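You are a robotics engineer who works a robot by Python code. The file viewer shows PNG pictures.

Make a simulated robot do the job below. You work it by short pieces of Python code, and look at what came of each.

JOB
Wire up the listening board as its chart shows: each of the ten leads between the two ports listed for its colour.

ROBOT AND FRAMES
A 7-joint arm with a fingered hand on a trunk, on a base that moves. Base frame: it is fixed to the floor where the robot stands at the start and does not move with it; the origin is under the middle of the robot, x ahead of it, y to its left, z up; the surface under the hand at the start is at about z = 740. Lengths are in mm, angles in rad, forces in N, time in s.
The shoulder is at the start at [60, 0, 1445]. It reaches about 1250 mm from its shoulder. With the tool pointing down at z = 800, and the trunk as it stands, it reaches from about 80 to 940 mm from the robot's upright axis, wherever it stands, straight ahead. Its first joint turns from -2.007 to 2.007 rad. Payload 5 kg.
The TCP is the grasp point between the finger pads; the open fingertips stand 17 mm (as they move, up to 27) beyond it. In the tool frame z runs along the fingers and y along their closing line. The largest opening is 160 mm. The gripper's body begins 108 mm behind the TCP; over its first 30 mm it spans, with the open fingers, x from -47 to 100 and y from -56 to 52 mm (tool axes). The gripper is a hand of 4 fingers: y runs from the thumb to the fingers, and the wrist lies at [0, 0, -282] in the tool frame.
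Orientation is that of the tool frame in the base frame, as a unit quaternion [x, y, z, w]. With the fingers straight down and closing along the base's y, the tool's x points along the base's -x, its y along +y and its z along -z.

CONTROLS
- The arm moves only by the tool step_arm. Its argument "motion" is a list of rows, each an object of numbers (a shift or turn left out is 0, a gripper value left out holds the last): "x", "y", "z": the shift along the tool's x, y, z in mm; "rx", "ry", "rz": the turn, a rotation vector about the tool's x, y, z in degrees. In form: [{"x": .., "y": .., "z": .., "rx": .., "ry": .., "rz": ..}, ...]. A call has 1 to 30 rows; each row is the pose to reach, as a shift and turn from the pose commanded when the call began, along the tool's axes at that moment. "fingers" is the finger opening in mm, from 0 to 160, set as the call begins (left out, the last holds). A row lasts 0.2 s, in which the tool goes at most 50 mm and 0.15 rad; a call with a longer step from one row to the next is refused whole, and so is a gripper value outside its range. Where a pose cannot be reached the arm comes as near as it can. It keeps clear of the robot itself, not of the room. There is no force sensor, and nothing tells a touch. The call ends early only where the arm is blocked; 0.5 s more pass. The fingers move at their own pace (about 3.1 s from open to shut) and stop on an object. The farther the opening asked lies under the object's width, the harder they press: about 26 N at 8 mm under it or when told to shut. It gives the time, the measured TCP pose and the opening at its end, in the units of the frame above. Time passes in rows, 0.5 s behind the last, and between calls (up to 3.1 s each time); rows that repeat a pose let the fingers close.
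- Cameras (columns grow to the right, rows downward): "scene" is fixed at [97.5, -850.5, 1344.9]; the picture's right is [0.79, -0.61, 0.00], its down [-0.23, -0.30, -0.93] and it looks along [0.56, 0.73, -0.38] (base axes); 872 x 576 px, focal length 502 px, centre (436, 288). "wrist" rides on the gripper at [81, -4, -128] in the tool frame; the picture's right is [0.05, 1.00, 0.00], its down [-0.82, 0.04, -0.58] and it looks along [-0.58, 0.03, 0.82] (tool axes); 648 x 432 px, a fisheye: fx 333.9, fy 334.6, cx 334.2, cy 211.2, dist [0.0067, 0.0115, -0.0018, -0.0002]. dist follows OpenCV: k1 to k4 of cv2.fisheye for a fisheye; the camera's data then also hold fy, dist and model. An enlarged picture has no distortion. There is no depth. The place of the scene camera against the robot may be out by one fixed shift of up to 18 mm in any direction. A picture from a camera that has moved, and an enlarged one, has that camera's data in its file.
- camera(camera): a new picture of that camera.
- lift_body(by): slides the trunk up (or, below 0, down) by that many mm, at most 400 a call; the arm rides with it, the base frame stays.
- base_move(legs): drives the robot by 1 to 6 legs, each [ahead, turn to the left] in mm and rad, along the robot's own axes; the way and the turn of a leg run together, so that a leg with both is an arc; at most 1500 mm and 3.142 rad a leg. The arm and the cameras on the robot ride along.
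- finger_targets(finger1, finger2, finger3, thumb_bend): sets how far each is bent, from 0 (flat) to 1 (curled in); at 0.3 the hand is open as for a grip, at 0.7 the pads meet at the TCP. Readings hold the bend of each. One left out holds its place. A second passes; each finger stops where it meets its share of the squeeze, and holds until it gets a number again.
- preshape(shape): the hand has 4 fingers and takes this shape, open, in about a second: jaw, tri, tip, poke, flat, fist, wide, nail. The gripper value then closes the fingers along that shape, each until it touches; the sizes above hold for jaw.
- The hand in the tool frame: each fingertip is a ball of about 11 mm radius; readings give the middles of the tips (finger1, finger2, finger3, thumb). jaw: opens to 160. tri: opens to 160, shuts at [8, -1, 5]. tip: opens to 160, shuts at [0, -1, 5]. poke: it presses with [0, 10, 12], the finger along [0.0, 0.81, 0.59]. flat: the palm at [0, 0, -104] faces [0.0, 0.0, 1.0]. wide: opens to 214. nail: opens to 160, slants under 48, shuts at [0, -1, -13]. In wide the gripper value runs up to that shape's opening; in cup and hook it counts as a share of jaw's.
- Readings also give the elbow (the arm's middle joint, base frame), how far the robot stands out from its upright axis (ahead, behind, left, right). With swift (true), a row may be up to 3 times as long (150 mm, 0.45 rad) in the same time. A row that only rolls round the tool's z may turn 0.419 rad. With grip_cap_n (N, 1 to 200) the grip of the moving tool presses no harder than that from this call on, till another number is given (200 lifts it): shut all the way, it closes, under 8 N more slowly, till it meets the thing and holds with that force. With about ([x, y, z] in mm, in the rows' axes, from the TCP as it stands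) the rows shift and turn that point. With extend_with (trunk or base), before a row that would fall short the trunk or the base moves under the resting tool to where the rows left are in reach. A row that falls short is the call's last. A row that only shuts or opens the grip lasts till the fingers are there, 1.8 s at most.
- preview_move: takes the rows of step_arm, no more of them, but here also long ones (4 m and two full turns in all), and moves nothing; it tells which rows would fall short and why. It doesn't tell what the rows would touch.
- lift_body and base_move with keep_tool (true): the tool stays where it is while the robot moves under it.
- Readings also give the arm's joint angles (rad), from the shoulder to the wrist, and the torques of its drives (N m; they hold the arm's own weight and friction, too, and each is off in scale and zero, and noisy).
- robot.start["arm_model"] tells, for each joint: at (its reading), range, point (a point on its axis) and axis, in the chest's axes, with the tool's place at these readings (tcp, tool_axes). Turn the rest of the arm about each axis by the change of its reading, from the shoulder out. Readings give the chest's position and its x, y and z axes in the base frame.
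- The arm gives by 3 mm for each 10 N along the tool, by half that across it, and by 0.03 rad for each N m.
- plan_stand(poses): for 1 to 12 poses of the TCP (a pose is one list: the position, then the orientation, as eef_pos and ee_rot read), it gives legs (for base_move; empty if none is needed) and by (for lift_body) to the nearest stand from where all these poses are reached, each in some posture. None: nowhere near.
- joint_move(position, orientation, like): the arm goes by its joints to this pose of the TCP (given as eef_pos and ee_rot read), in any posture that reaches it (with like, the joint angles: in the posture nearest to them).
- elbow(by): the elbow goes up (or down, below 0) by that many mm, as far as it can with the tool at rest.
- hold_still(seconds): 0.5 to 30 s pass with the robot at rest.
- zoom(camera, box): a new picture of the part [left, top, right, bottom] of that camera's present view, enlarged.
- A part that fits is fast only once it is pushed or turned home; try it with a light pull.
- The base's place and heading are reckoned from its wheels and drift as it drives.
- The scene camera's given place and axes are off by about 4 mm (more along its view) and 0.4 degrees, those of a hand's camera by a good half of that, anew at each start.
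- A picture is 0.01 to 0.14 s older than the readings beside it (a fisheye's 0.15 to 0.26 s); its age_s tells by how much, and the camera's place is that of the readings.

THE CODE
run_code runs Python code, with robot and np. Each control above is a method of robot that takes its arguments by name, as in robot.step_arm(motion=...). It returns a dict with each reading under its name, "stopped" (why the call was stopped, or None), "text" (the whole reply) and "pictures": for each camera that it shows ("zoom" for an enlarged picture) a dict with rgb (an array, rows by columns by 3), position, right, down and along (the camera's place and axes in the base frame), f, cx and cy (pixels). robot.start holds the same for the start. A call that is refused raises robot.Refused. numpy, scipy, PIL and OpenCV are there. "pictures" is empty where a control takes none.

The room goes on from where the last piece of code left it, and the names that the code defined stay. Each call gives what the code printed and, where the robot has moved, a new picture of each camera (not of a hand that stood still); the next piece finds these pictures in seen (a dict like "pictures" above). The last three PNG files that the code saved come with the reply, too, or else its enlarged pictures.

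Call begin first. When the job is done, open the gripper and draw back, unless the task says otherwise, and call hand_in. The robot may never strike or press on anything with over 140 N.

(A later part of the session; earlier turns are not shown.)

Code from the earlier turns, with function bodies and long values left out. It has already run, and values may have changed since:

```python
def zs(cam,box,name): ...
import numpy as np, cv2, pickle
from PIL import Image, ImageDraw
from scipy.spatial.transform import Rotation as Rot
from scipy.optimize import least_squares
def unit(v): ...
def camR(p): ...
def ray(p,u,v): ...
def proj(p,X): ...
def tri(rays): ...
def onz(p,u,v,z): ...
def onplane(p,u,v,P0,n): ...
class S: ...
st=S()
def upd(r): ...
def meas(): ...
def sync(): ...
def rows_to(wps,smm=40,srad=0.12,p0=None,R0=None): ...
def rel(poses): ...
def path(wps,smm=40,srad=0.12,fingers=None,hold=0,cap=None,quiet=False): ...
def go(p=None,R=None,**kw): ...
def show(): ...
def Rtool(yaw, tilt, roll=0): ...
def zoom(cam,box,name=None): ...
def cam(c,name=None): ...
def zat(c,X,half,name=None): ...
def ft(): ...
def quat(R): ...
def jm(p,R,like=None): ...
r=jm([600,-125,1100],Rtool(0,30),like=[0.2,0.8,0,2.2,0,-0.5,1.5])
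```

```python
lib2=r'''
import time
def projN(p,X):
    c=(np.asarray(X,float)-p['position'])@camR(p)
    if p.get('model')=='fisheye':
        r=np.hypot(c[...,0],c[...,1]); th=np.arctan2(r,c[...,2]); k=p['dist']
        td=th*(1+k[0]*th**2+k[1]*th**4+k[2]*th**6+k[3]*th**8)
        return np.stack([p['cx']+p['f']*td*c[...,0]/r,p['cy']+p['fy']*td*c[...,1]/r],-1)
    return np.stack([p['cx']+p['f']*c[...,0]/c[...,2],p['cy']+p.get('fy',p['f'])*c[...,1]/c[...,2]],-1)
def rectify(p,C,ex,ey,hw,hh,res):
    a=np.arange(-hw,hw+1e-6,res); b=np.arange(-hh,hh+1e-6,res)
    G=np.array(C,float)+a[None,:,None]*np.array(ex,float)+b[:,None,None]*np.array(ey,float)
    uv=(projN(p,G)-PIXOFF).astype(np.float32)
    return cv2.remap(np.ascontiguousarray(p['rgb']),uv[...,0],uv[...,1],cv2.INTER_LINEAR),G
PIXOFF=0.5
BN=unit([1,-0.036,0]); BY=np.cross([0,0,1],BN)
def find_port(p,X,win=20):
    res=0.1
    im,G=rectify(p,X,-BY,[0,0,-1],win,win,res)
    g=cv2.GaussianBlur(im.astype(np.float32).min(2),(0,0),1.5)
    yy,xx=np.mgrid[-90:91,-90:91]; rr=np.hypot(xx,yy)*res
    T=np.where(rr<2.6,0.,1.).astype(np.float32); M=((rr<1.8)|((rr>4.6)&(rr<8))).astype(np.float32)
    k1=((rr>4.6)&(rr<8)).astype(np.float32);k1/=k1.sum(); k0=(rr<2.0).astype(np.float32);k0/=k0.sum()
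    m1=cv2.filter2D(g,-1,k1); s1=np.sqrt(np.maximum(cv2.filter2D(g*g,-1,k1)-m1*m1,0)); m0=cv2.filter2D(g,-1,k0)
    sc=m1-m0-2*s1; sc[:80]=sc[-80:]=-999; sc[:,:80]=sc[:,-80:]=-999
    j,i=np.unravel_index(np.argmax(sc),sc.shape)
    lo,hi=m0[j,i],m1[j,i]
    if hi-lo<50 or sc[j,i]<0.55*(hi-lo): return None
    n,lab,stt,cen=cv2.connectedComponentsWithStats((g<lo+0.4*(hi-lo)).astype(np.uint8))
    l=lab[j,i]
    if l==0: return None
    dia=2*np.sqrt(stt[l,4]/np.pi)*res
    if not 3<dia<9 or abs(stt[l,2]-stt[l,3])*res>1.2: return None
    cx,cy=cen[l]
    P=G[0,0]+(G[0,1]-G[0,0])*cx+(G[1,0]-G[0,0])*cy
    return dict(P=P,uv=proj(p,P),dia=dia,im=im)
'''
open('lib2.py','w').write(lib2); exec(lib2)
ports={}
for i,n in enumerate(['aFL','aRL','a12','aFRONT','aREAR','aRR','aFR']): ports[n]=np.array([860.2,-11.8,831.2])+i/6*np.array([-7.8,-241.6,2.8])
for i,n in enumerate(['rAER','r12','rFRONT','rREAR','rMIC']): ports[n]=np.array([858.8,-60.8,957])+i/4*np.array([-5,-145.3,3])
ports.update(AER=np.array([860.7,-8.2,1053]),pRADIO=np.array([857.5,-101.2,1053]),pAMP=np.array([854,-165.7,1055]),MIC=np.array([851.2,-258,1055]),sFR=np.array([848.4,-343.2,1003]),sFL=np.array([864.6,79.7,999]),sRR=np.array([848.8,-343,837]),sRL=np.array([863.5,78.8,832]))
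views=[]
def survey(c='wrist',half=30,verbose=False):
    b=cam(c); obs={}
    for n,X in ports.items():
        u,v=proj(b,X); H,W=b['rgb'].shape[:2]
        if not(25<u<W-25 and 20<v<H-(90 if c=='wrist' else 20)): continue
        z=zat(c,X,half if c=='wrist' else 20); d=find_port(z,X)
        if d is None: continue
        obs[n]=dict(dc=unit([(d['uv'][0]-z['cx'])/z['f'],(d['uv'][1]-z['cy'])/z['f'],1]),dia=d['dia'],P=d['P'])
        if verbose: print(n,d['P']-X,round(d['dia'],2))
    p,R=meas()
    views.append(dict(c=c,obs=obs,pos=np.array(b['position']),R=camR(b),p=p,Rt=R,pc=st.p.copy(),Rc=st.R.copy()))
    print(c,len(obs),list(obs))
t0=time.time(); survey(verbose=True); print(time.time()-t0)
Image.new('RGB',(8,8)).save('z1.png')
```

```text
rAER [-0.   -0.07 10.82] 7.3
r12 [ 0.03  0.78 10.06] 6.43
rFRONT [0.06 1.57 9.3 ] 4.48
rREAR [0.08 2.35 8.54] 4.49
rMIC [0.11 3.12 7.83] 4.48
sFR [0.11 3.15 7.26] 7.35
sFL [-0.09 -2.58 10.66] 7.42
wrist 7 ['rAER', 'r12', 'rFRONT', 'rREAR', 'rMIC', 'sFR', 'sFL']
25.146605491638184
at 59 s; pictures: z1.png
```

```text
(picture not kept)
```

```python
for n in ports: ports[n]=ports[n]+[0,0,9]
def survey(c='wrist',half=54,verbose=False,names=None,win=24):
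    b=cam(c); obs={}; zl=[]
    for n,X in ports.items():
        if names and n not in names: continue
        u,v=proj(b,X); H,W=b['rgb'].shape[:2]
        if not(60<u<W-60 and 25<v<H-(90 if c=='wrist' else 20)): continue
        z=None
        for zz in zl:
            cs=projN(zz,[X+BY*a+[0,0,b_] for a in(-16,16) for b_ in(-16,16)]); h,w=zz['rgb'].shape[:2]
            if cs.min()>0 and cs[:,0].max()<w and cs[:,1].max()<h: z=zz;break
        if z is None: z=zat(c,X,half if c=='wrist' else 48); zl.append(z)
        d=find_port(z,X,win)
        if d is None: continue
        obs[n]=dict(dc=unit([(d['uv'][0]-z['cx'])/z['f'],(d['uv'][1]-z['cy'])/z['f'],1]),dia=d['dia'],P=d['P'])
        if verbose: print(n,d['P']-X,round(d['dia'],2))
    p,R=meas()
    views.append(dict(c=c,obs=obs,pos=np.array(b['position']),R=camR(b),p=p,Rt=R,pc=st.p.copy(),Rc=st.R.copy()))
    print(c,len(obs),list(obs))
views=[]
survey(verbose=True)
go([760,-130,1060],Rtool(0,85)); survey(verbose=True)
go([760,-130,880],Rtool(0,75)); survey(verbose=True)
```

```text
aFL [-0.14 -4.03  9.09] 7.15
aRL [-0.09 -2.41  8.42] 7.16
a12 [-0.03 -0.9   7.93] 6.31
aFRONT [0.02 0.58 7.29] 4.41
aREAR [0.07 1.99 6.74] 4.4
aRR [0.12 3.4  6.18] 7.19
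aFR [0.17 4.69 5.59] 7.19
rAER [-0.   -0.07  1.81] 7.3
r12 [0.03 0.77 1.04] 6.43
rFRONT [0.06 1.56 0.27] 4.48
rREAR [ 0.08  2.33 -0.49] 4.48
rMIC [ 0.11  3.12 -1.18] 4.47
sFL [-0.09 -2.57  1.66] 7.41
wrist 13 ['aFL', 'aRL', 'a12', 'aFRONT', 'aREAR', 'aRR', 'aFR', 'rAER', 'r12', 'rFRONT', 'rREAR', 'rMIC', 'sFL']
t 59.8 pos [ 760.8 -131.6 1061.9] err [ 0.8 -1.6  1.9] rot err deg [ 0.07  0.43 -0.25] gap 159.8 q [0.445, 1.285, 0.136, 2.07, -0.384, -1.623, 1.37]
aFL [0.06 1.73 8.06] 7.43
aRL [0.09 2.48 7.78] 7.41
a12 [0.12 3.34 7.75] 6.5
aFRONT [0.15 4.16 7.47] 4.45
aREAR [0.19 5.22 7.39] 4.51
aRR [0.23 6.28 7.15] 7.36
aFR [0.27 7.51 7.07] 7.33
rAER [0.13 3.48 4.36] 7.42
r12 [0.15 4.25 3.83] 6.5
rFRONT [0.18 5.05 3.25] 4.53
rREAR [0.21 5.93 2.63] 4.51
rMIC [0.25 7.03 2.26] 4.48
AER [0.13 3.59 2.89] 7.4
pRADIO [0.09 2.42 3.15] 6.47
pAMP [0.29 7.94 1.84] 6.42
MIC [0.26 7.36 1.9 ] 4.41
sFR [ 0.36 10.03  2.4 ] 7.23
sFL [0.04 1.24 3.47] 7.5
wrist 18 ['aFL', 'aRL', 'a12', 'aFRONT', 'aREAR', 'aRR', 'aFR', 'rAER', 'r12', 'rFRONT', 'rREAR', 'rMIC', 'AER', 'pRADIO', 'pAMP', 'MIC', 'sFR', 'sFL']
t 61.4 pos [ 759.7 -130.6  880.5] err [-0.3 -0.6  0.5] rot err deg [ 0.09 -0.14  0.07] gap 159.8 q [0.412, 1.541, 0.099, 1.817, -0.37, -1.471, 1.396]
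aFL [0.04 1.11 1.03] 7.48
aRL [0.05 1.46 0.61] 7.5
a12 [0.07 1.83 0.37] 6.57
aFRONT [ 0.08  2.24 -0.07] 4.55
aREAR [ 0.1   2.82 -0.28] 4.55
aRR [ 0.12  3.36 -0.67] 7.43
aFR [ 0.14  3.96 -1.03] 7.42
sRL [0.04 1.11 1.64] 7.54
wrist 8 ['aFL', 'aRL', 'a12', 'aFRONT', 'aREAR', 'aRR', 'aFR', 'sRL']
at 61 s; pictures: scene, wrist, 102_zoom.png, 103_zoom.png, 104_zoom.png
```

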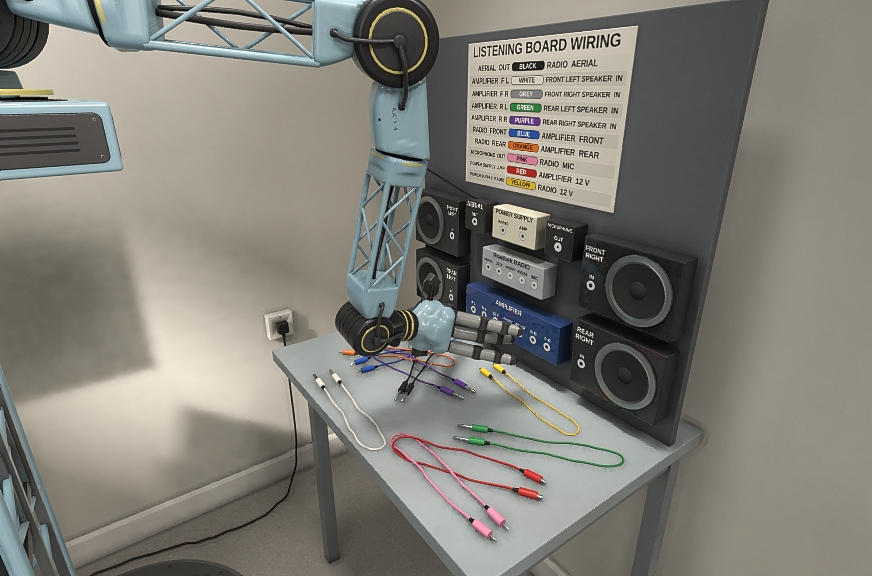

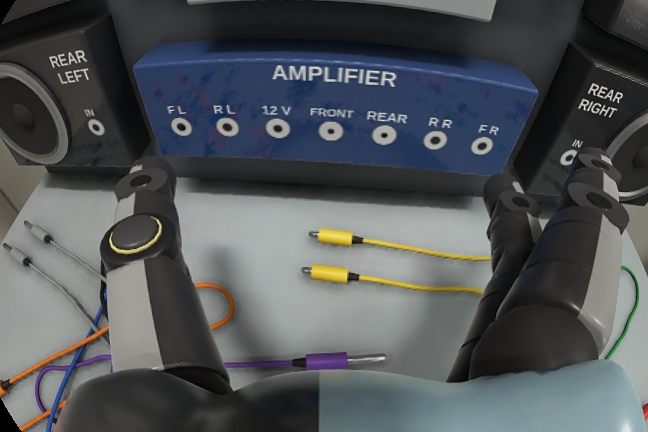

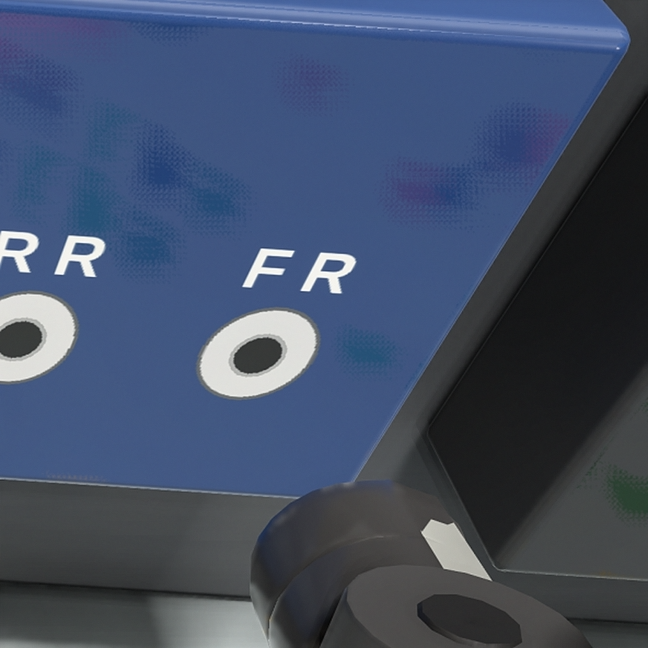

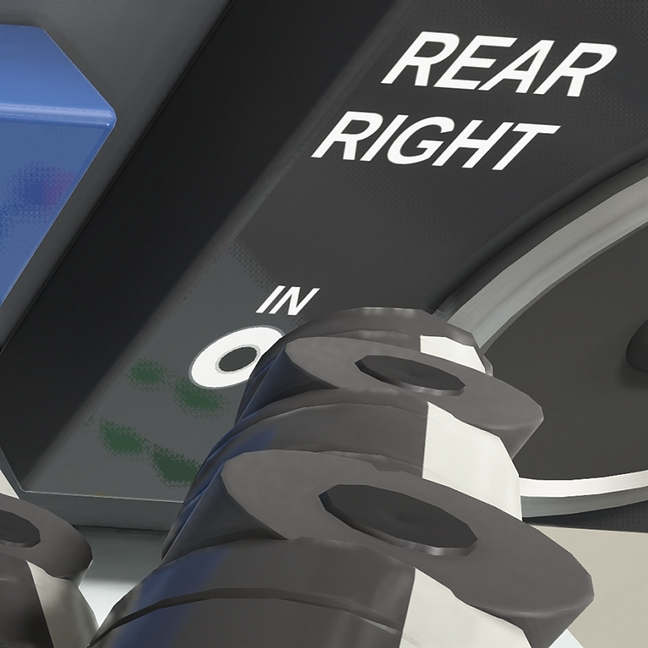

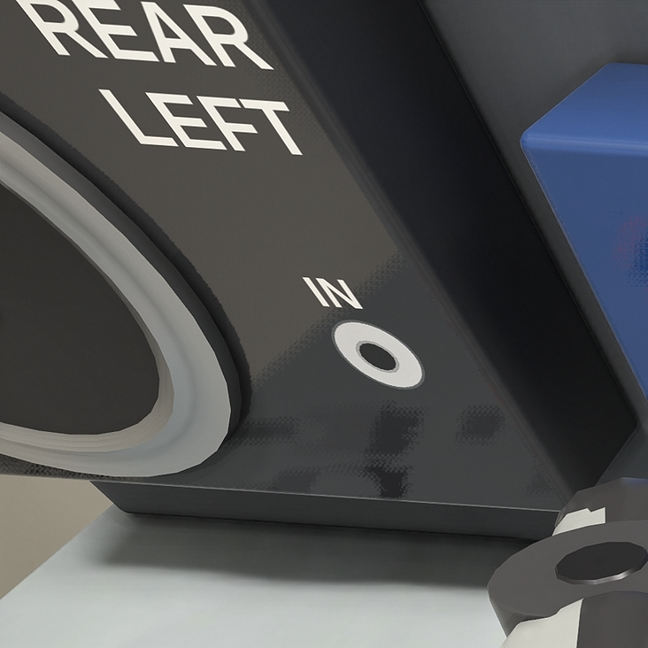

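```python
def rest(s=1.0,quiet=True):
    upd(robot.hold_still(seconds=s))
    if not quiet: show()
for i in range(3):
    rest(1,False); b=cam('wrist'); print(b['position'],b['along'],b['age_s'])
    z=zat('wrist',ports['aFRONT'],54); d=find_port(z,ports['aFRONT'],24); print(d['P']-ports['aFRONT'],d['dia'])
go([760,-130,960],Rtool(0,85))
for i in range(4):
    b=cam('wrist'); print(b['position'],b['along'],b['age_s'])
    z=zat('wrist',ports['aFRONT'],54); d=find_port(z,ports['aFRONT'],24); print(d['P']-ports['aFRONT'],d['dia'])
    rest(0.5,False)
Image.new('RGB',(8,8)).save('z1.png')
```

```text
t 62.4 pos [ 760.1 -130.6  880.5] err [ 0.1 -0.6  0.5] rot err deg [0.11 0.02 0.23] gap 159.8 q [0.412, 1.539, 0.099, 1.817, -0.37, -1.47, 1.396]
[ 656.6 -128.6  990.6] [ 0.64 -0.03 -0.77] 0.22
[0.09 2.5  0.32] 4.527599437918081
t 63.4 pos [ 760.1 -130.6  880.4] err [ 0.1 -0.6  0.4] rot err deg [0.11 0.02 0.23] gap 159.8 q [0.412, 1.539, 0.099, 1.817, -0.37, -1.471, 1.396]
[ 656.6 -128.6  990.5] [ 0.64 -0.03 -0.77] 0.224
[0.09 2.53 0.22] 4.51351666838205
t 64.4 pos [ 760.1 -130.6  880.4] err [ 0.1 -0.6  0.4] rot err deg [0.11 0.02 0.23] gap 159.8 q [0.412, 1.539, 0.099, 1.817, -0.37, -1.47, 1.396]
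[ 656.6 -128.6  990.5] [ 0.64 -0.03 -0.77] 0.228
[0.09 2.52 0.26] 4.516336735304101
t 65.3 pos [ 757.9 -128.8  959.7] err [-2.1  1.2 -0.3] rot err deg [0.08 0.35 0.08] gap 159.8 q [0.438, 1.48, 0.12, 1.902, -0.412, -1.648, 1.365]
[ 637.6 -126.7 1049.8] [ 0.76 -0.03 -0.65] 0.214
[0.09 2.46 5.67] 4.499389820996742
t 65.8 pos [ 757.9 -128.7  960.1] err [-2.1  1.3  0.1] rot err deg [0.17 0.11 0.15] gap 159.8 q [0.438, 1.482, 0.12, 1.902, -0.414, -1.653, 1.365]
[ 636.7 -126.3 1050.6] [ 0.76 -0.03 -0.65] 0.226
[0.08 2.14 1.38] 4.537431370100002
t 66.3 pos [ 757.7 -128.7  960.2] err [-2.3  1.3  0.2] rot err deg [ 0.16  0.11 -0.01] gap 159.8 q [0.438, 1.482, 0.12, 1.902, -0.414, -1.653, 1.365]
[ 636.5 -126.3 1050.6] [ 0.76 -0.03 -0.65] 0.205
[0.08 2.26 1.19] 4.541638539636288
t 66.8 pos [ 757.8 -128.7  960.2] err [-2.2  1.3  0.2] rot err deg [ 0.16  0.11 -0.01] gap 159.8 q [0.438, 1.482, 0.12, 1.902, -0.414, -1.653, 1.365]
[ 636.6 -126.3 1050.6] [ 0.76 -0.03 -0.65] 0.217
[0.08 2.25 1.3 ] 4.537431370100002
t 67.3 pos [ 757.8 -128.7  960.2] err [-2.2  1.3  0.2] rot err deg [ 0.16  0.11 -0.01] gap 159.8 q [0.438, 1.482, 0.12, 1.902, -0.414, -1.653, 1.365]
at 67 s; pictures: scene, wrist, z1.png
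```

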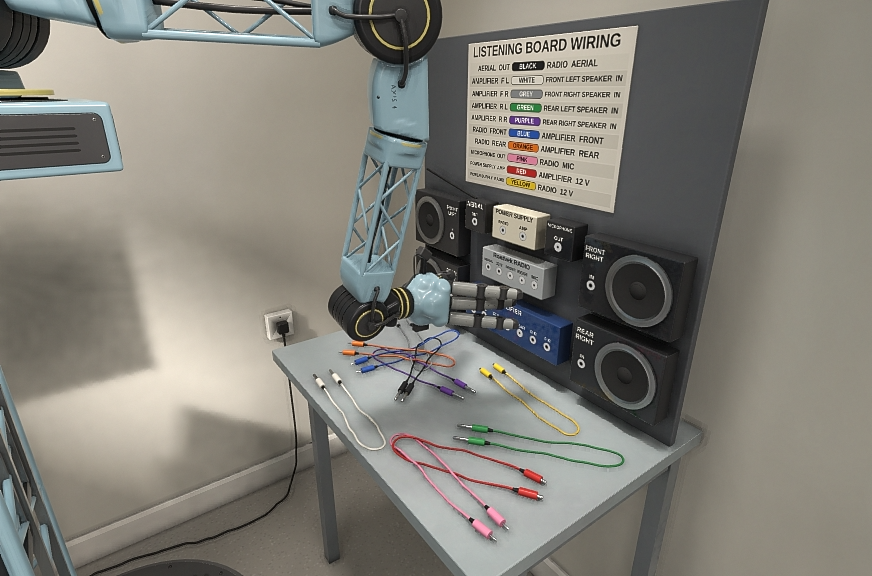

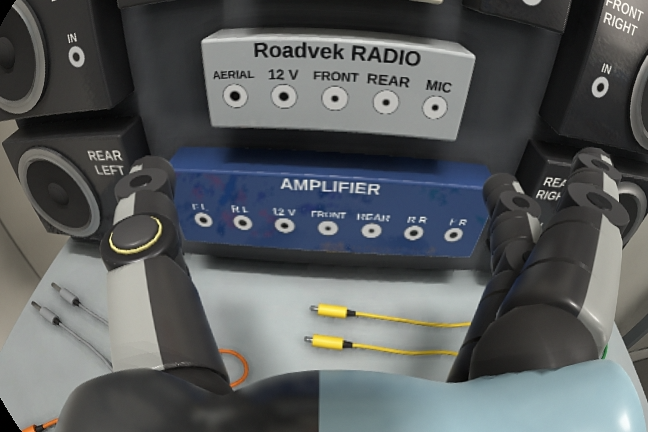

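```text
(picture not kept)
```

```python
for n in ports: ports[n]=ports[n]+[0,2,0]
views=[]
survey()
for p_,R_ in [([760,-130,1080],Rtool(0,90)),([770,-280,1000],Rtool(-5,80,20)),([770,-300,890],Rtool(0,65,-20)),([800,-130,880],Rtool(0,55,0)),([770,20,890],Rtool(0,65,20)),([760,20,1040],Rtool(-15,80,-25)),([740,-200,1020],Rtool(25,80,0))]:
    go(p_,R_); rest(0.8); survey()
Image.new('RGB',(8,8)).save('z1.png')
```

```text
wrist 13 ['aFL', 'aRL', 'a12', 'aFRONT', 'aREAR', 'aRR', 'aFR', 'rAER', 'r12', 'rFRONT', 'rREAR', 'rMIC', 'sFL']
t 68.4 pos [ 760.1 -134.3 1079.9] err [ 0.1 -4.3 -0.1] rot err deg [ 0.08  0.57 -0.08] gap 159.8 q [0.45, 1.286, 0.134, 2.07, -0.412, -1.705, 1.37]
wrist 18 ['aFL', 'aRL', 'a12', 'aFRONT', 'aREAR', 'aRR', 'aFR', 'rAER', 'r12', 'rFRONT', 'rREAR', 'rMIC', 'AER', 'pRADIO', 'pAMP', 'MIC', 'sFR', 'sFL']
t 70.6 pos [ 768.9 -278.2  999.5] err [-1.1  1.8 -0.5] rot err deg [-0.02 -0.21  0.47] gap 159.8 q [0.658, 1.353, 0.096, 1.857, -0.595, -1.412, 1.808]
wrist 12 ['a12', 'aFRONT', 'aREAR', 'aRR', 'aFR', 'rREAR', 'rMIC', 'pRADIO', 'pAMP', 'MIC', 'sFR', 'sRR']
t 73.2 pos [ 770.6 -299.   889.7] err [ 0.6  1.  -0.3] rot err deg [-0.16 -0.09  0.15] gap 159.8 q [0.412, 1.431, -0.11, 1.759, -0.307, -1.243, 1.283]
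wrist 5 ['aFRONT', 'aREAR', 'aRR', 'aFR', 'sRR']
t 75.4 pos [ 798.6 -128.5  879.1] err [-1.4  1.5 -0.9] rot err deg [-0.15  0.08  0.05] gap 159.8 q [0.332, 1.353, 0.091, 1.826, -0.244, -0.967, 1.454]
wrist 8 ['aFL', 'aRL', 'a12', 'aFRONT', 'aREAR', 'aRR', 'aFR', 'sRL']
t 77.4 pos [768.9  20.3 888.9] err [-1.1  0.3 -1.1] rot err deg [-0.2   0.08 -0.21] gap 159.8 q [0.347, 1.48, 0.281, 1.897, -0.314, -1.267, 1.58]
wrist 5 ['aFL', 'aRL', 'a12', 'aFRONT', 'sRL']
t 80.2 pos [ 758.9   19.8 1041.4] err [-1.1 -0.2  1.4] rot err deg [0.03 0.28 0.19] gap 159.8 q [0.049, 1.299, 0.286, 2.058, 0.396, -1.698, 0.949]
wrist 18 ['aFL', 'aRL', 'a12', 'aFRONT', 'aREAR', 'aRR', 'aFR', 'rAER', 'r12', 'rFRONT', 'rREAR', 'rMIC', 'AER', 'pRADIO', 'pAMP', 'MIC', 'sFL', 'sRR']
t 82.8 pos [ 739.6 -200.3 1020. ] err [-0.4 -0.3  0. ] rot err deg [ 0.16 -0.16 -0.17] gap 159.8 q [0.443, 1.325, -0.208, 1.841, -0.942, -1.573, 1.676]
wrist 16 ['aFL', 'aRL', 'a12', 'aFRONT', 'aREAR', 'aRR', 'aFR', 'rAER', 'r12', 'rFRONT', 'rREAR', 'rMIC', 'pAMP', 'MIC', 'sFL', 'sRL']
at 84 s; pictures: scene, wrist, z1.png
```

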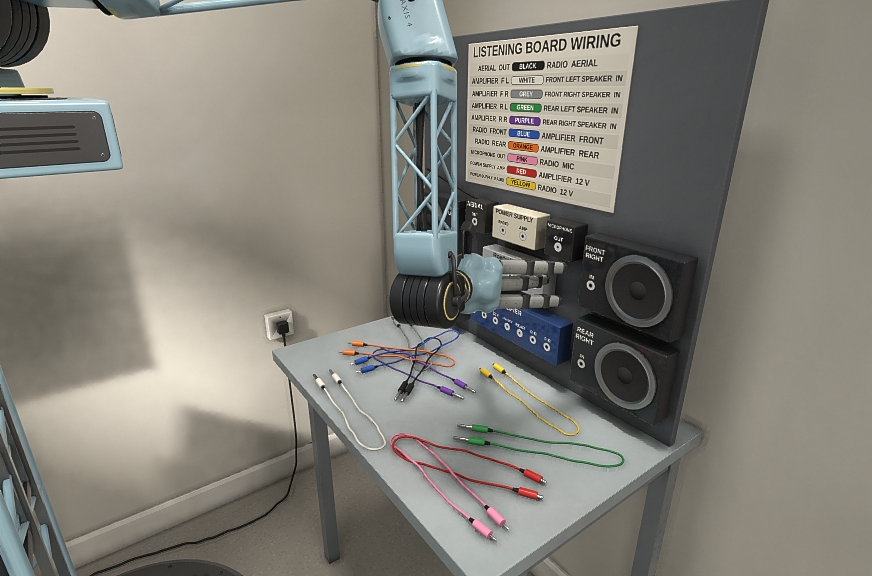

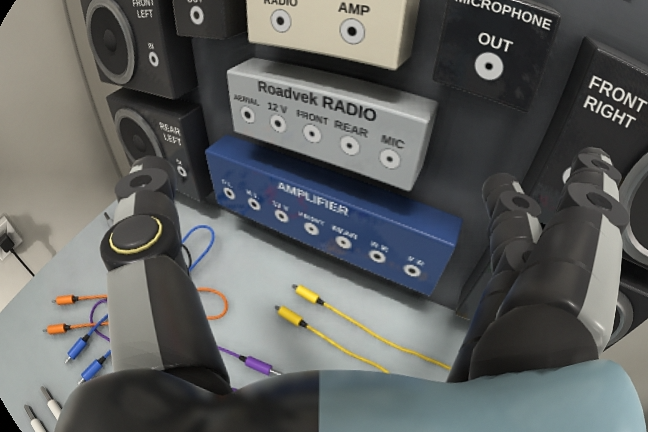

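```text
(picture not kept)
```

```python
go([560,60,1150],Rtool(0,30)); rest(0.8)
_p=dict(ports)
for n in ports: ports[n]=ports[n]-[0,2,9]
survey('scene'); ports.update(_p)
names=list(ports)
def ba(free_views=True,sp=0.3,sr=0.1):
    wv=[v for v in views if v['c']=='wrist']
    def unpack(x):
        return x[:6],x[6:12],x[12:12+60].reshape(20,3),x[72:].reshape(-1,6)
    def res(x,det=False):
        cw,cs,P,dv=unpack(x); out=[];k=0;D=[]
        for v in views:
            c=cw if v['c']=='wrist' else cs
            R=v['R']@Rot.from_rotvec(np.radians(c[3:])).as_matrix(); o=v['pos']+v['R']@c[:3]
            if v['c']=='wrist':
                o=o+dv[k,:3]; R=Rot.from_rotvec(np.radians(dv[k,3:])).as_matrix()@R; k+=1
            e=[]
            for n,ob in v['obs'].items():
                q=R.T@(P[names.index(n)]-o); r=q-ob['dc']*(q@ob['dc'])
                e.append(r/(0.1 if v['c']=='wrist' else 0.3))
            out+=list(np.ravel(e)); D.append(np.linalg.norm(e,axis=1)*(0.1 if v['c']=='wrist' else 0.3))
        out+=list(cw[:3]/3)+list(cw[3:]/0.3)+list(cs[:3]/15)+list(cs[3:]/0.5)+list((dv[:,:3]/sp).ravel())+list((dv[:,3:]/sr).ravel())
        return D if det else np.array(out)
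    x0=np.r_[np.zeros(12),np.array([ports[n] for n in names]).ravel(),np.zeros(6*len(wv))]
    s=least_squares(res,x0,loss='soft_l1'); cw,cs,P,dv=unpack(s.x)
    print('cw',cw,'cs',cs); print(dv)
    for d in res(s.x,True): print(d)
    return cw,cs,P
cw,cs,P=ba()
for n,p in zip(names,P): print(n,p)
c=P.mean(0); print(np.linalg.svd(P-c)[2][2],(P-c)@np.linalg.svd(P-c)[2][2])
Image.new('RGB',(8,8)).save('z1.png')
```

```text
t 85.8 pos [ 562.6   61.6 1151.9] err [2.6 1.6 1.9] rot err deg [-0.08 -0.13 -0.14] gap 159.8 q [-0.264, 0.515, -0.101, 2.543, 0.105, -0.433, 1.653]
scene 20 ['aFL', 'aRL', 'a12', 'aFRONT', 'aREAR', 'aRR', 'aFR', 'rAER', 'r12', 'rFRONT', 'rREAR', 'rMIC', 'AER', 'pRADIO', 'pAMP', 'MIC', 'sFR', 'sFL', 'sRR', 'sRL']
cw [ 0.93  1.47 -4.43 -0.19  0.15  0.21] cs [-3.75  0.39 -3.98  0.51  0.11  0.11]
[[-0.2   0.54  0.13  0.13  0.01  0.05]
 [-0.24  0.18  0.06  0.03 -0.02 -0.06]
 [-0.45  0.12  0.13  0.08  0.01 -0.02]
 [ 0.48 -0.02 -0.58 -0.13  0.01  0.06]
 [-0.3   0.04  0.24  0.02  0.03  0.06]
 [ 0.33 -0.05 -0.53 -0.06  0.02  0.04]
 [ 0.08 -0.28 -0.03 -0.07 -0.06 -0.02]
 [ 0.59 -1.12  0.07  0.02  0.04 -0.04]]
[0.06 0.02 0.04 0.02 0.03 0.03 0.03 0.03 0.03 0.09 0.   0.04 0.01]
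[0.03 0.06 0.02 0.02 0.03 0.02 0.01 0.04 0.02 0.06 0.02 0.02 0.01 0.03 0.04 0.04 0.01 0.05]
[0.03 0.03 0.04 0.02 0.04 0.02 0.04 0.02 0.03 0.04 0.   0.06]
[0.04 0.03 0.01 0.01 0.07]
[0.06 0.04 0.03 0.04 0.04 0.06 0.04 0.04]
[0.07 0.04 0.04 0.04 0.04]
[0.02 0.03 0.06 0.04 0.06 0.03 0.01 0.04 0.03 0.   0.01 0.03 0.01 0.03 0.01 0.04 0.02 0.02]
[0.14 0.09 0.03 0.03 0.03 0.01 0.08 0.03 0.03 0.03 0.05 0.01 0.07 0.01 0.01 0.05]
[0.   0.04 0.02 0.04 0.03 0.02 0.01 0.03 0.08 0.03 0.02 0.02 0.05 0.04 0.04 0.06 0.06 0.11 0.02 0.18]
aFL [857.17 -10.71 841.97]
aRL [855.78 -50.76 842.03]
a12 [854.57 -90.8  842.03]
aFRONT [ 853.18 -130.87  842.05]
aREAR [ 852.03 -170.83  841.98]
aRR [ 850.73 -210.81  841.94]
aFR [ 849.46 -250.84  841.92]
rAER [855.81 -58.84 966.1 ]
r12 [854.63 -94.87 966.07]
rFRONT [ 853.41 -130.9   966.08]
rREAR [ 852.19 -166.91  966.08]
rMIC [ 851.05 -202.94  966.08]
AER [ 857.6    -5.86 1062.27]
pRADIO [ 854.48 -100.94 1062.22]
pAMP [ 852.5  -160.96 1062.22]
MIC [ 849.39 -256.02 1062.14]
sFR [ 846.71 -340.96 1009.03]
sFL [ 860.21   79.26 1009.26]
sRR [ 846.52 -340.87  843.89]
sRL [860.36  79.81 843.55]
[-1.    0.03  0.  ] [ 0.04  0.13  0.04  0.13 -0.02 -0.01 -0.05 -0.05 -0.04  0.    0.06  0.03 -0.04 -0.01  0.02  0.04 -0.08  0.07 -0.04 -0.21]
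at 87 s; pictures: scene, wrist, z1.png
```

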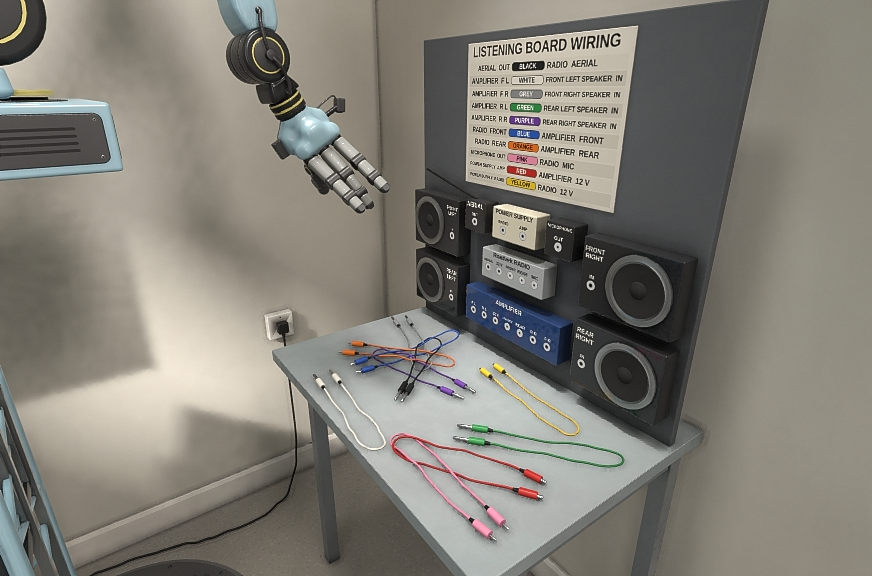

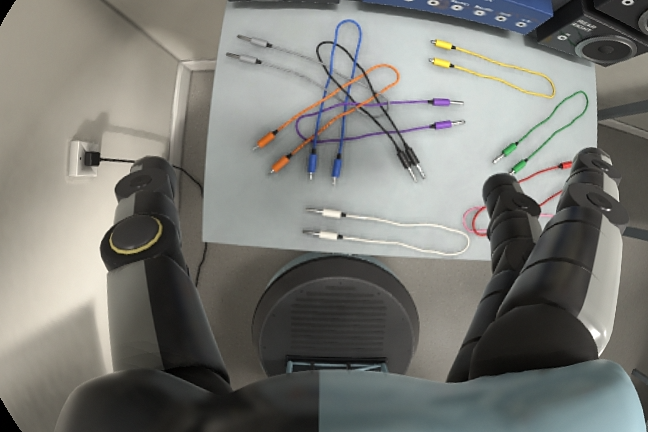

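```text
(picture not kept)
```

```python
for n,p in zip(names,P): ports[n]=p.copy()
BN=unit([1,-0.0322,0]); BY=np.cross([0,0,1],BN); BYAW=np.degrees(np.arctan2(BN[1],BN[0]))
pickle.dump(dict(ports=ports,cw=cw,cs=cs,views=views),open('cal.pk','wb'))
lib3=r'''
def fix(p,c):
    p=dict(p); R0=camR(p); k=cw if c=='wrist' else cs
    R=R0@Rot.from_rotvec(np.radians(k[3:])).as_matrix()
    p['position']=np.array(p['position'],float)+R0@k[:3]; p['right'],p['down'],p['along']=R.T; p['c']=c
    if c=='wrist': p['tp'],p['tR']=meas()
    return p
def zoom(c,box,name=None):
    p=fix(robot.zoom(camera=c,box=[float(b) for b in box])['pictures']['zoom'],c)
    if name: Image.fromarray(p['rgb']).save(name)
    return p
def cam(c,name=None):
    p=fix(robot.camera(camera=c)['pictures'][c],c); st.pics[c]=p
    if name: Image.fromarray(p['rgb']).save(name)
    return p
def blank():
    Image.new('RGB',(4,4)).save('z0.png')
'''
open('lib3.py','w').write(lib3); exec(lib3)
go([640,-260,860],Rtool(0,35)); rest(0.8); cam('wrist'); cam('scene')
g1=zat('wrist',[620,-275,747],54,'z1.png'); g2=zat('scene',[620,-275,747],32,'z2.png')
```

```text
t 89.4 pos [ 640.8 -259.   861. ] err [0.8 1.  1. ] rot err deg [-0.1   0.2   0.33] gap 159.8 q [0.417, 1.253, -0.14, 1.977, -0.559, -0.75, 1.684]
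at 90 s; pictures: scene, wrist, z1.png, z2.png
```

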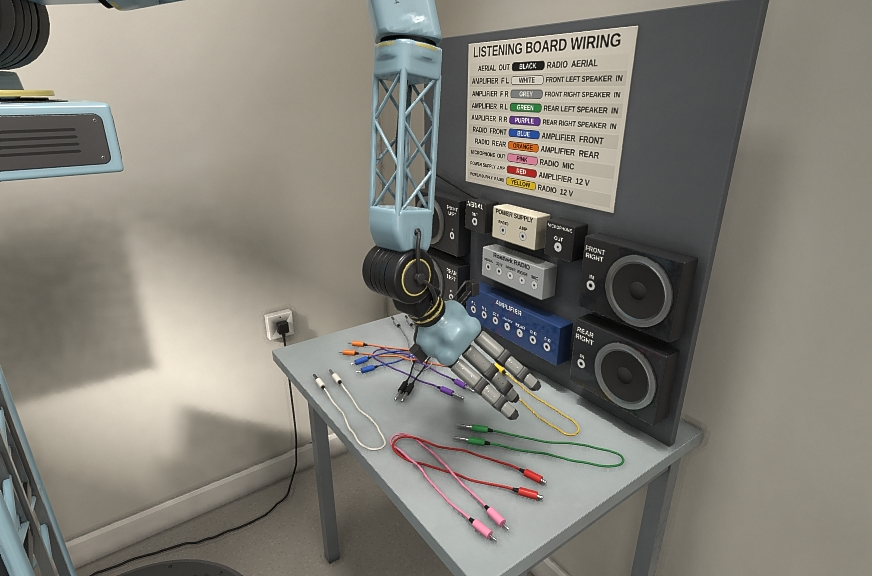

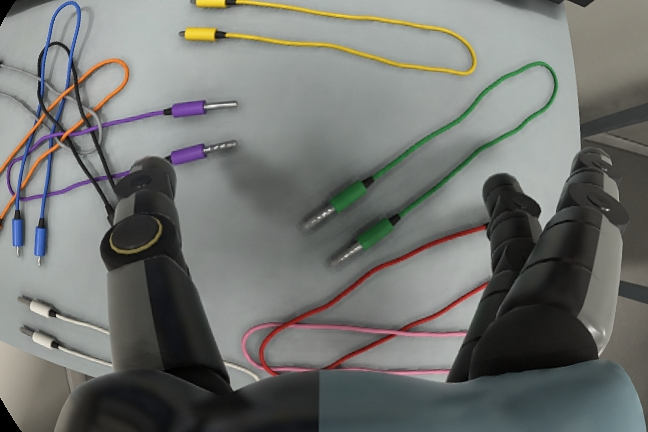

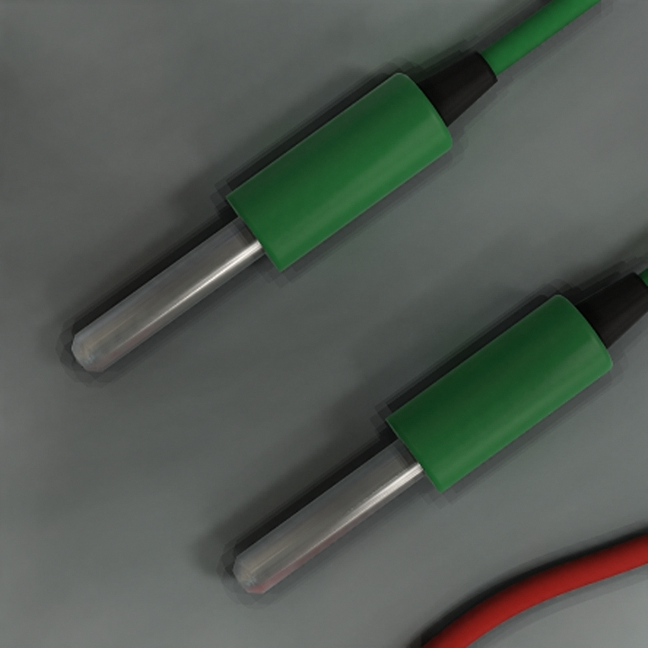

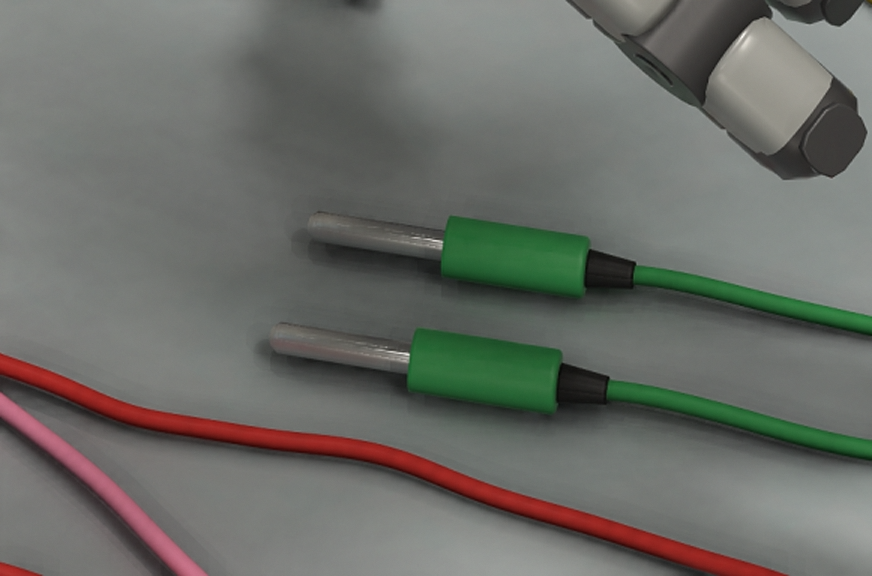

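```python
lib4=r'''
from scipy.ndimage import map_coordinates, gaussian_filter1d
def plug_pts(o,F,a,D,step=1.0):
    # D: rb,Lb,rp,Lp ; gives points, outward directions, tags
    rb,Lb,rp,Lp=D; w=o-F; wp=w-(w@a)*a; dd=np.linalg.norm(wp); e=wp/dd; n=np.cross(a,e)
    P=[];N=[];T=[]
    for r,L,sg,tag,cnt,m0,m1 in((rb,Lb,-1,0,24,1.0,1.0),(rp,Lp,1,1,18,1.0,rp*0.9)):
        c=r/dd; s=np.sqrt(1-c*c)
        for sd in(1,-1):
            nn=c*e+sd*s*n
            for t in np.linspace(m0,L-m1,cnt): P.append(F+a*sg*t+r*nn);N.append(nn);T.append(tag)
    # rims on the camera side
    for s0,sg,tag in((0,1,2),(-Lb,-1,3)):
        C=F+a*s0; vis=(o-C)@a*sg>0
        for ph in np.linspace(-1.15,1.15,13):
            nn=np.cos(ph)*e*(-1 if vis else 1)+np.sin(ph)*n
            P.append(C+(rb-0.1)*nn-a*sg*0.02);N.append(a*sg);T.append(tag if (not vis or abs(ph)>0.65) else -1)
    v=unit(o-(F+a*Lp)); at=unit(a-(a@v)*v); nt=np.cross(at,v)
    for ph in np.linspace(-0.35,0.35,5):
        nn=np.cos(ph)*at+np.sin(ph)*nt; P.append(F+a*(Lp-rp)+rp*nn);N.append(nn);T.append(4)
    return np.array(P),np.array(N),np.array(T)
def finger_mask(p,P,balls,rad=12.3):
    o=p['position']; d=P-o; L=np.linalg.norm(d,axis=1); d=d/L[:,None]; m=np.zeros(len(P),bool)
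    for B in balls:
        t=(B-o)@d.T; dist=np.linalg.norm(np.cross(B-o,d),axis=1); m|=(dist<rad)&(t<L+12)
    return m
def prep(p):
    if '_f' not in p:
        p['_f']=cv2.GaussianBlur(np.sqrt(p['rgb'].astype(np.float32)+4)*16,(0,0),1.0)
    return p['_f']
def edges(p,F,a,D,win,balls=(),use=(0,1,2,3,4),thr=2.0):
    P,N,T=plug_pts(p['position'],F,a,D); im=prep(p); H,W=im.shape[:2]
    uv=projN(p,P); un=projN(p,P+N*0.2)-uv
    ua=projN(p,P+a*0.2)-uv; ua/=np.linalg.norm(ua,axis=1)[:,None]
    side=(T==0)|(T==1); pn=np.stack([-ua[:,1],ua[:,0]],1); pn*=np.sign((pn*un).sum(1))[:,None]
    un=np.where(side[:,None],pn,un/np.linalg.norm(un,axis=1)[:,None])
    sc=p['f']/((F-p['position'])@p['along']); wp=max(win*sc,2.0)
    ts=np.arange(-wp-2,wp+2.01,0.5); G=uv[:,None,:]+ts[None,:,None]*un[:,None,:]-0.5
    tg=np.stack([-un[:,1],un[:,0]],1)
    pr=0
    for k in(-1,0,1):
        Gk=(G+k*tg[:,None,:]*max(1,0.25*sc)*side[:,None,None]).astype(np.float32)
        pr=pr+cv2.remap(im,Gk[...,0],Gk[...,1],cv2.INTER_LINEAR)/3
    ch=pr-pr.mean(2,keepdims=True)
    g=np.linalg.norm(gaussian_filter1d(np.concatenate([pr.mean(2,keepdims=True),1.5*ch],2),1.5,axis=1,order=1),axis=2)*2
    s=g*np.exp(-0.5*(ts/(wp*0.8))**2); s[:,:3]=0;s[:,-3:]=0
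    pk=np.zeros_like(g,bool); pk[:,1:-1]=(g[:,1:-1]>=g[:,:-2])&(g[:,1:-1]>=g[:,2:]); s=s*pk
    j=np.clip(np.argmax(s,1),1,len(ts)-2); i=np.arange(len(j))
    y0,y1,y2=g[i,j-1],g[i,j],g[i,j+1]; off=np.clip(0.5*(y0-y2)/np.minimum(y0-2*y1+y2,-1e-6),-1,1)
    t=ts[j]+off*0.5
    ok=(s[i,j]>0)&(y1>thr)&np.isin(T,use)&(uv[:,0]>5)&(uv[:,0]<W-5)&(uv[:,1]>5)&(uv[:,1]<H-5)
    if len(balls): ok&=~finger_mask(p,P,balls)
    return dict(q=uv+t[:,None]*un,n=un,ok=ok,sc=sc,T=T,w=np.clip(y1/6,0.3,1))
def fit_plug(pics,F,a,D,freeD=False,balls=(),wins=(2,1.2,0.7,0.45,0.45),prior=None,use=None,verbose=True):
    F=np.array(F,float);a=unit(a);D=np.array(D,float)
    for win in wins:
        E=[edges(p,F,a,D,win,balls,(use[i] if use else (0,1,2,3,4))) for i,p in enumerate(pics)]
        b1=unit(np.cross(a,[0.1,0.2,1]));b2=np.cross(a,b1)
        def un(x): return F+x[:3],unit(a+b1*x[3]*0.02+b2*x[4]*0.02),(D+x[5:9] if freeD else D)
        def res(x):
            F_,a_,D_=un(x); out=[]
            for p,e in zip(pics,E):
                P,N,T=plug_pts(p['position'],F_,a_,D_)
                r=((projN(p,P)-e['q'])*e['n']).sum(1)/e['sc']/0.1*e['w']; out.append(r[e['ok']])
            out.append(x*0.05)
            if prior: out.append(np.atleast_1d(prior(F_,a_)))
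            return np.concatenate(out)
        s=least_squares(res,np.zeros(9 if freeD else 5),loss='cauchy',f_scale=max(1.0,win*1.5))
        F,a,D=un(s.x)
    inl=[]
    for p,e in zip(pics,E):
        P,N,T=plug_pts(p['position'],F,a,D); r=((projN(p,P)-e['q'])*e['n']).sum(1)/e['sc']
        e['in']=e['ok']&(abs(r)<0.2); inl.append([int((e['in']&(T==k)).sum()) for k in range(5)])
    if verbose: print('F',F,'yaw %.1f pitch %.1f'%(np.degrees(np.arctan2(a[1],a[0])),np.degrees(np.arcsin(a[2]))),'D',D,'inl',inl)
    return dict(F=F,a=a,D=D,E=E,inl=inl)
def overlay(p,f,k=None,crop=None):
    im=np.ascontiguousarray(p['rgb']).copy()
    P,N,T=plug_pts(p['position'],f['F'],f['a'],f['D']); uv=projN(p,P)-0.5
    for i,(u,t) in enumerate(zip(uv,T)):
        if t<0: continue
        col=(255,0,255) if k is None or not f['E'][k]['in'][i] else (0,255,255)
        cv2.circle(im,(int(round(u[0]*16)),int(round(u[1]*16))),16,col,-1,cv2.LINE_AA,4)
    return im
def side(ims,name,h=None):
    h=h or max(i.shape[0] for i in ims)
    Image.fromarray(np.hstack([cv2.resize(i,(int(i.shape[1]*h/i.shape[0]),h),interpolation=cv2.INTER_AREA) if i.shape[0]!=h else i for i in ims])).save(name)
'''
open('lib4.py','w').write(lib4); exec(lib4)
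for (a1,a2,b1,b2) in [((255,232),(445,247),(428,108),(588,266)),((414,456),(412,361),(586,330),(560,380))]:
    F,e=tri([ray(g1,*a1),ray(g2,*a2)]); B,e2=tri([ray(g1,*b1),ray(g2,*b2)]); print(F,B,e,e2,np.linalg.norm(F-B))
    f=fit_plug([g1,g2],F,F-B,[7,30,3.2,30],freeD=True)
side([overlay(g1,f,0),overlay(g2,f,1)],'z1.png')
```

```text
[ 631.73 -265.09  745.99] [ 650.34 -288.69  746.65] [0.34889812590313507, 0.3488981259032341] [0.09697308222568936, 0.09697308222574579] 30.05487244026534
F [ 631.67 -265.03  746.25] yaw 128.4 pitch 0.4 D [ 6.41 29.91  3.17 29.99] inl [[48, 36, 5, 13, 5], [48, 33, 13, 2, 4]]
[ 601.56 -288.76  745.95] [ 620.43 -312.19  746.77] [0.16715599022809113, 0.16715599022813205] [0.16272707570043582, 0.1627270757002319] 30.095600963611947
F [ 601.72 -288.66  746.35] yaw 128.3 pitch 0.2 D [ 6.38 29.93  3.14 29.94] inl [[48, 36, 5, 13, 5], [48, 34, 13, 2, 4]]
at 90 s; pictures: z1.png
```

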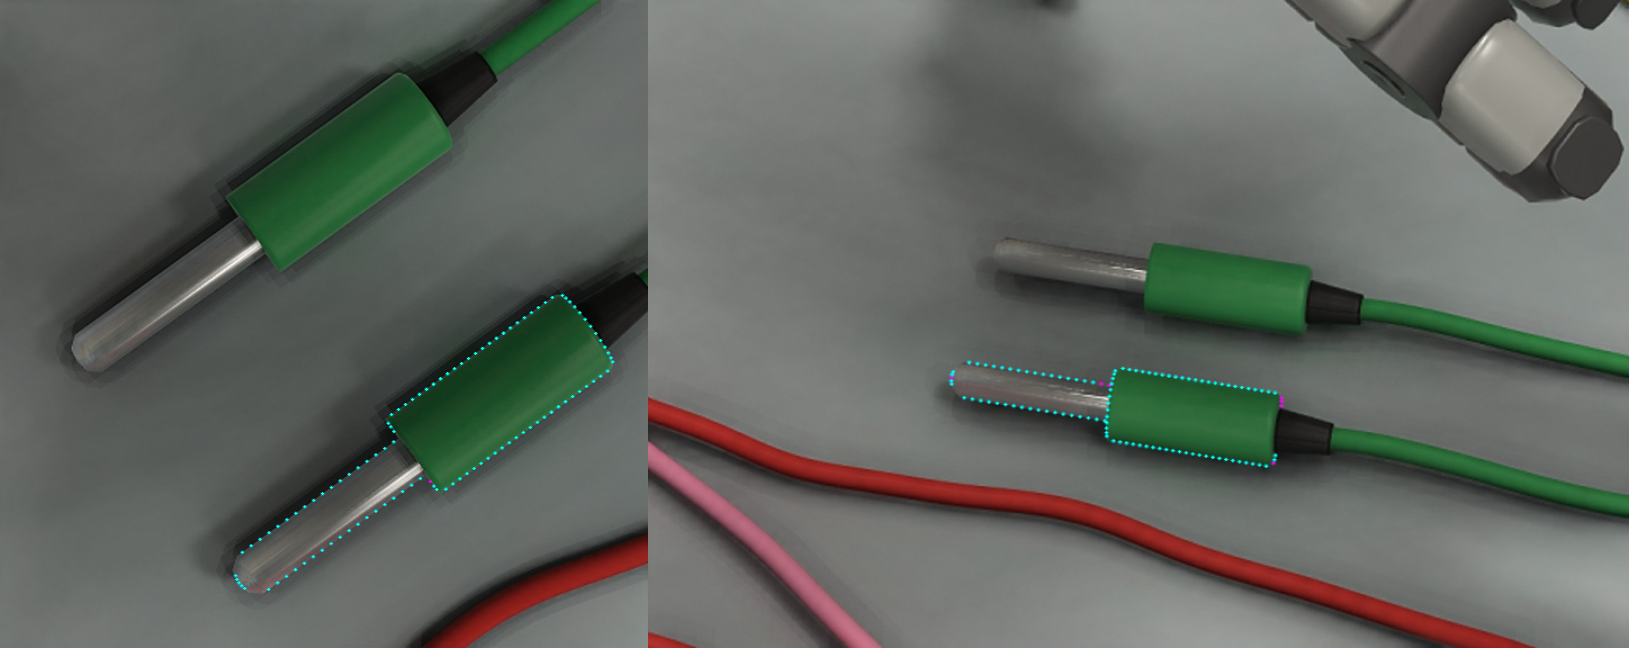

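```python
lib5=r'''
def ortho(p,x0,x1,y0,y1,res,z=746.4,grid=50,name=None):
    C=[(x0+x1)/2,(y0+y1)/2,z]
    im,G=rectify(p,C,[0,-1,0],[-1,0,0],(y1-y0)/2,(x1-x0)/2,res); im=np.ascontiguousarray(im)
    if grid:
        for x in range(int(np.ceil(x0/grid))*grid,int(x1)+1,grid):
            v=int(round((x1-x)/res)); cv2.putText(im,str(x),(2,v+4),0,0.42,(255,255,0),1,cv2.LINE_AA)
            for y in range(int(np.ceil(y0/grid))*grid,int(y1)+1,grid):
                u=int(round((y1-y)/res)); cv2.drawMarker(im,(u,v),(255,255,0),cv2.MARKER_CROSS,5,1)
        for y in range(int(np.ceil(y0/grid))*grid,int(y1)+1,grid):
            u=int(round((y1-y)/res)); cv2.putText(im,str(y),(u-14,im.shape[0]-4),0,0.42,(255,255,0),1,cv2.LINE_AA)
    if name: Image.fromarray(im).save(name)
    return im
def zoom_region(x0,x1,y0,y1,c='wrist',z=746):
    b=cam(c); uv=projN(b,[[x,y,z] for x in(x0,(x0+x1)/2,x1) for y in(y0,(y0+y1)/2,y1)]); H,W=b['rgb'].shape[:2]
    lo=np.maximum(uv.min(0),0);hi=np.minimum(uv.max(0),[W,H])
    return zoom(c,[lo[0],lo[1],hi[0],hi[1]])
'''
open('lib5.py','w').write(lib5); exec(lib5)
go([600,60,1000],Rtool(0,25)); rest(0.8)
oL=zoom_region(480,850,-130,290); ortho(oL,440,850,-150,300,0.45,name='z1.png')
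go([560,-300,1000],Rtool(0,20)); rest(0.8)
oR=zoom_region(440,850,-530,-90); ortho(oR,420,850,-560,-90,0.45,name='z2.png')
```

```text
t 92.6 pos [ 603.    58.6 1000.6] err [ 3.  -1.4  0.6] rot err deg [ 0.14 -0.41 -0.09] gap 159.8 q [-0.19, 0.892, -0.052, 2.321, 0.059, -0.508, 1.681]
t 96.0 pos [ 559.1 -301.   998.4] err [-0.9 -1.  -1.6] rot err deg [-0.    0.08  0.  ] gap 159.8 q [0.702, 0.89, 0.065, 2.157, -0.742, -0.243, 1.649]
at 97 s; pictures: scene, wrist, z1.png, z2.png
```

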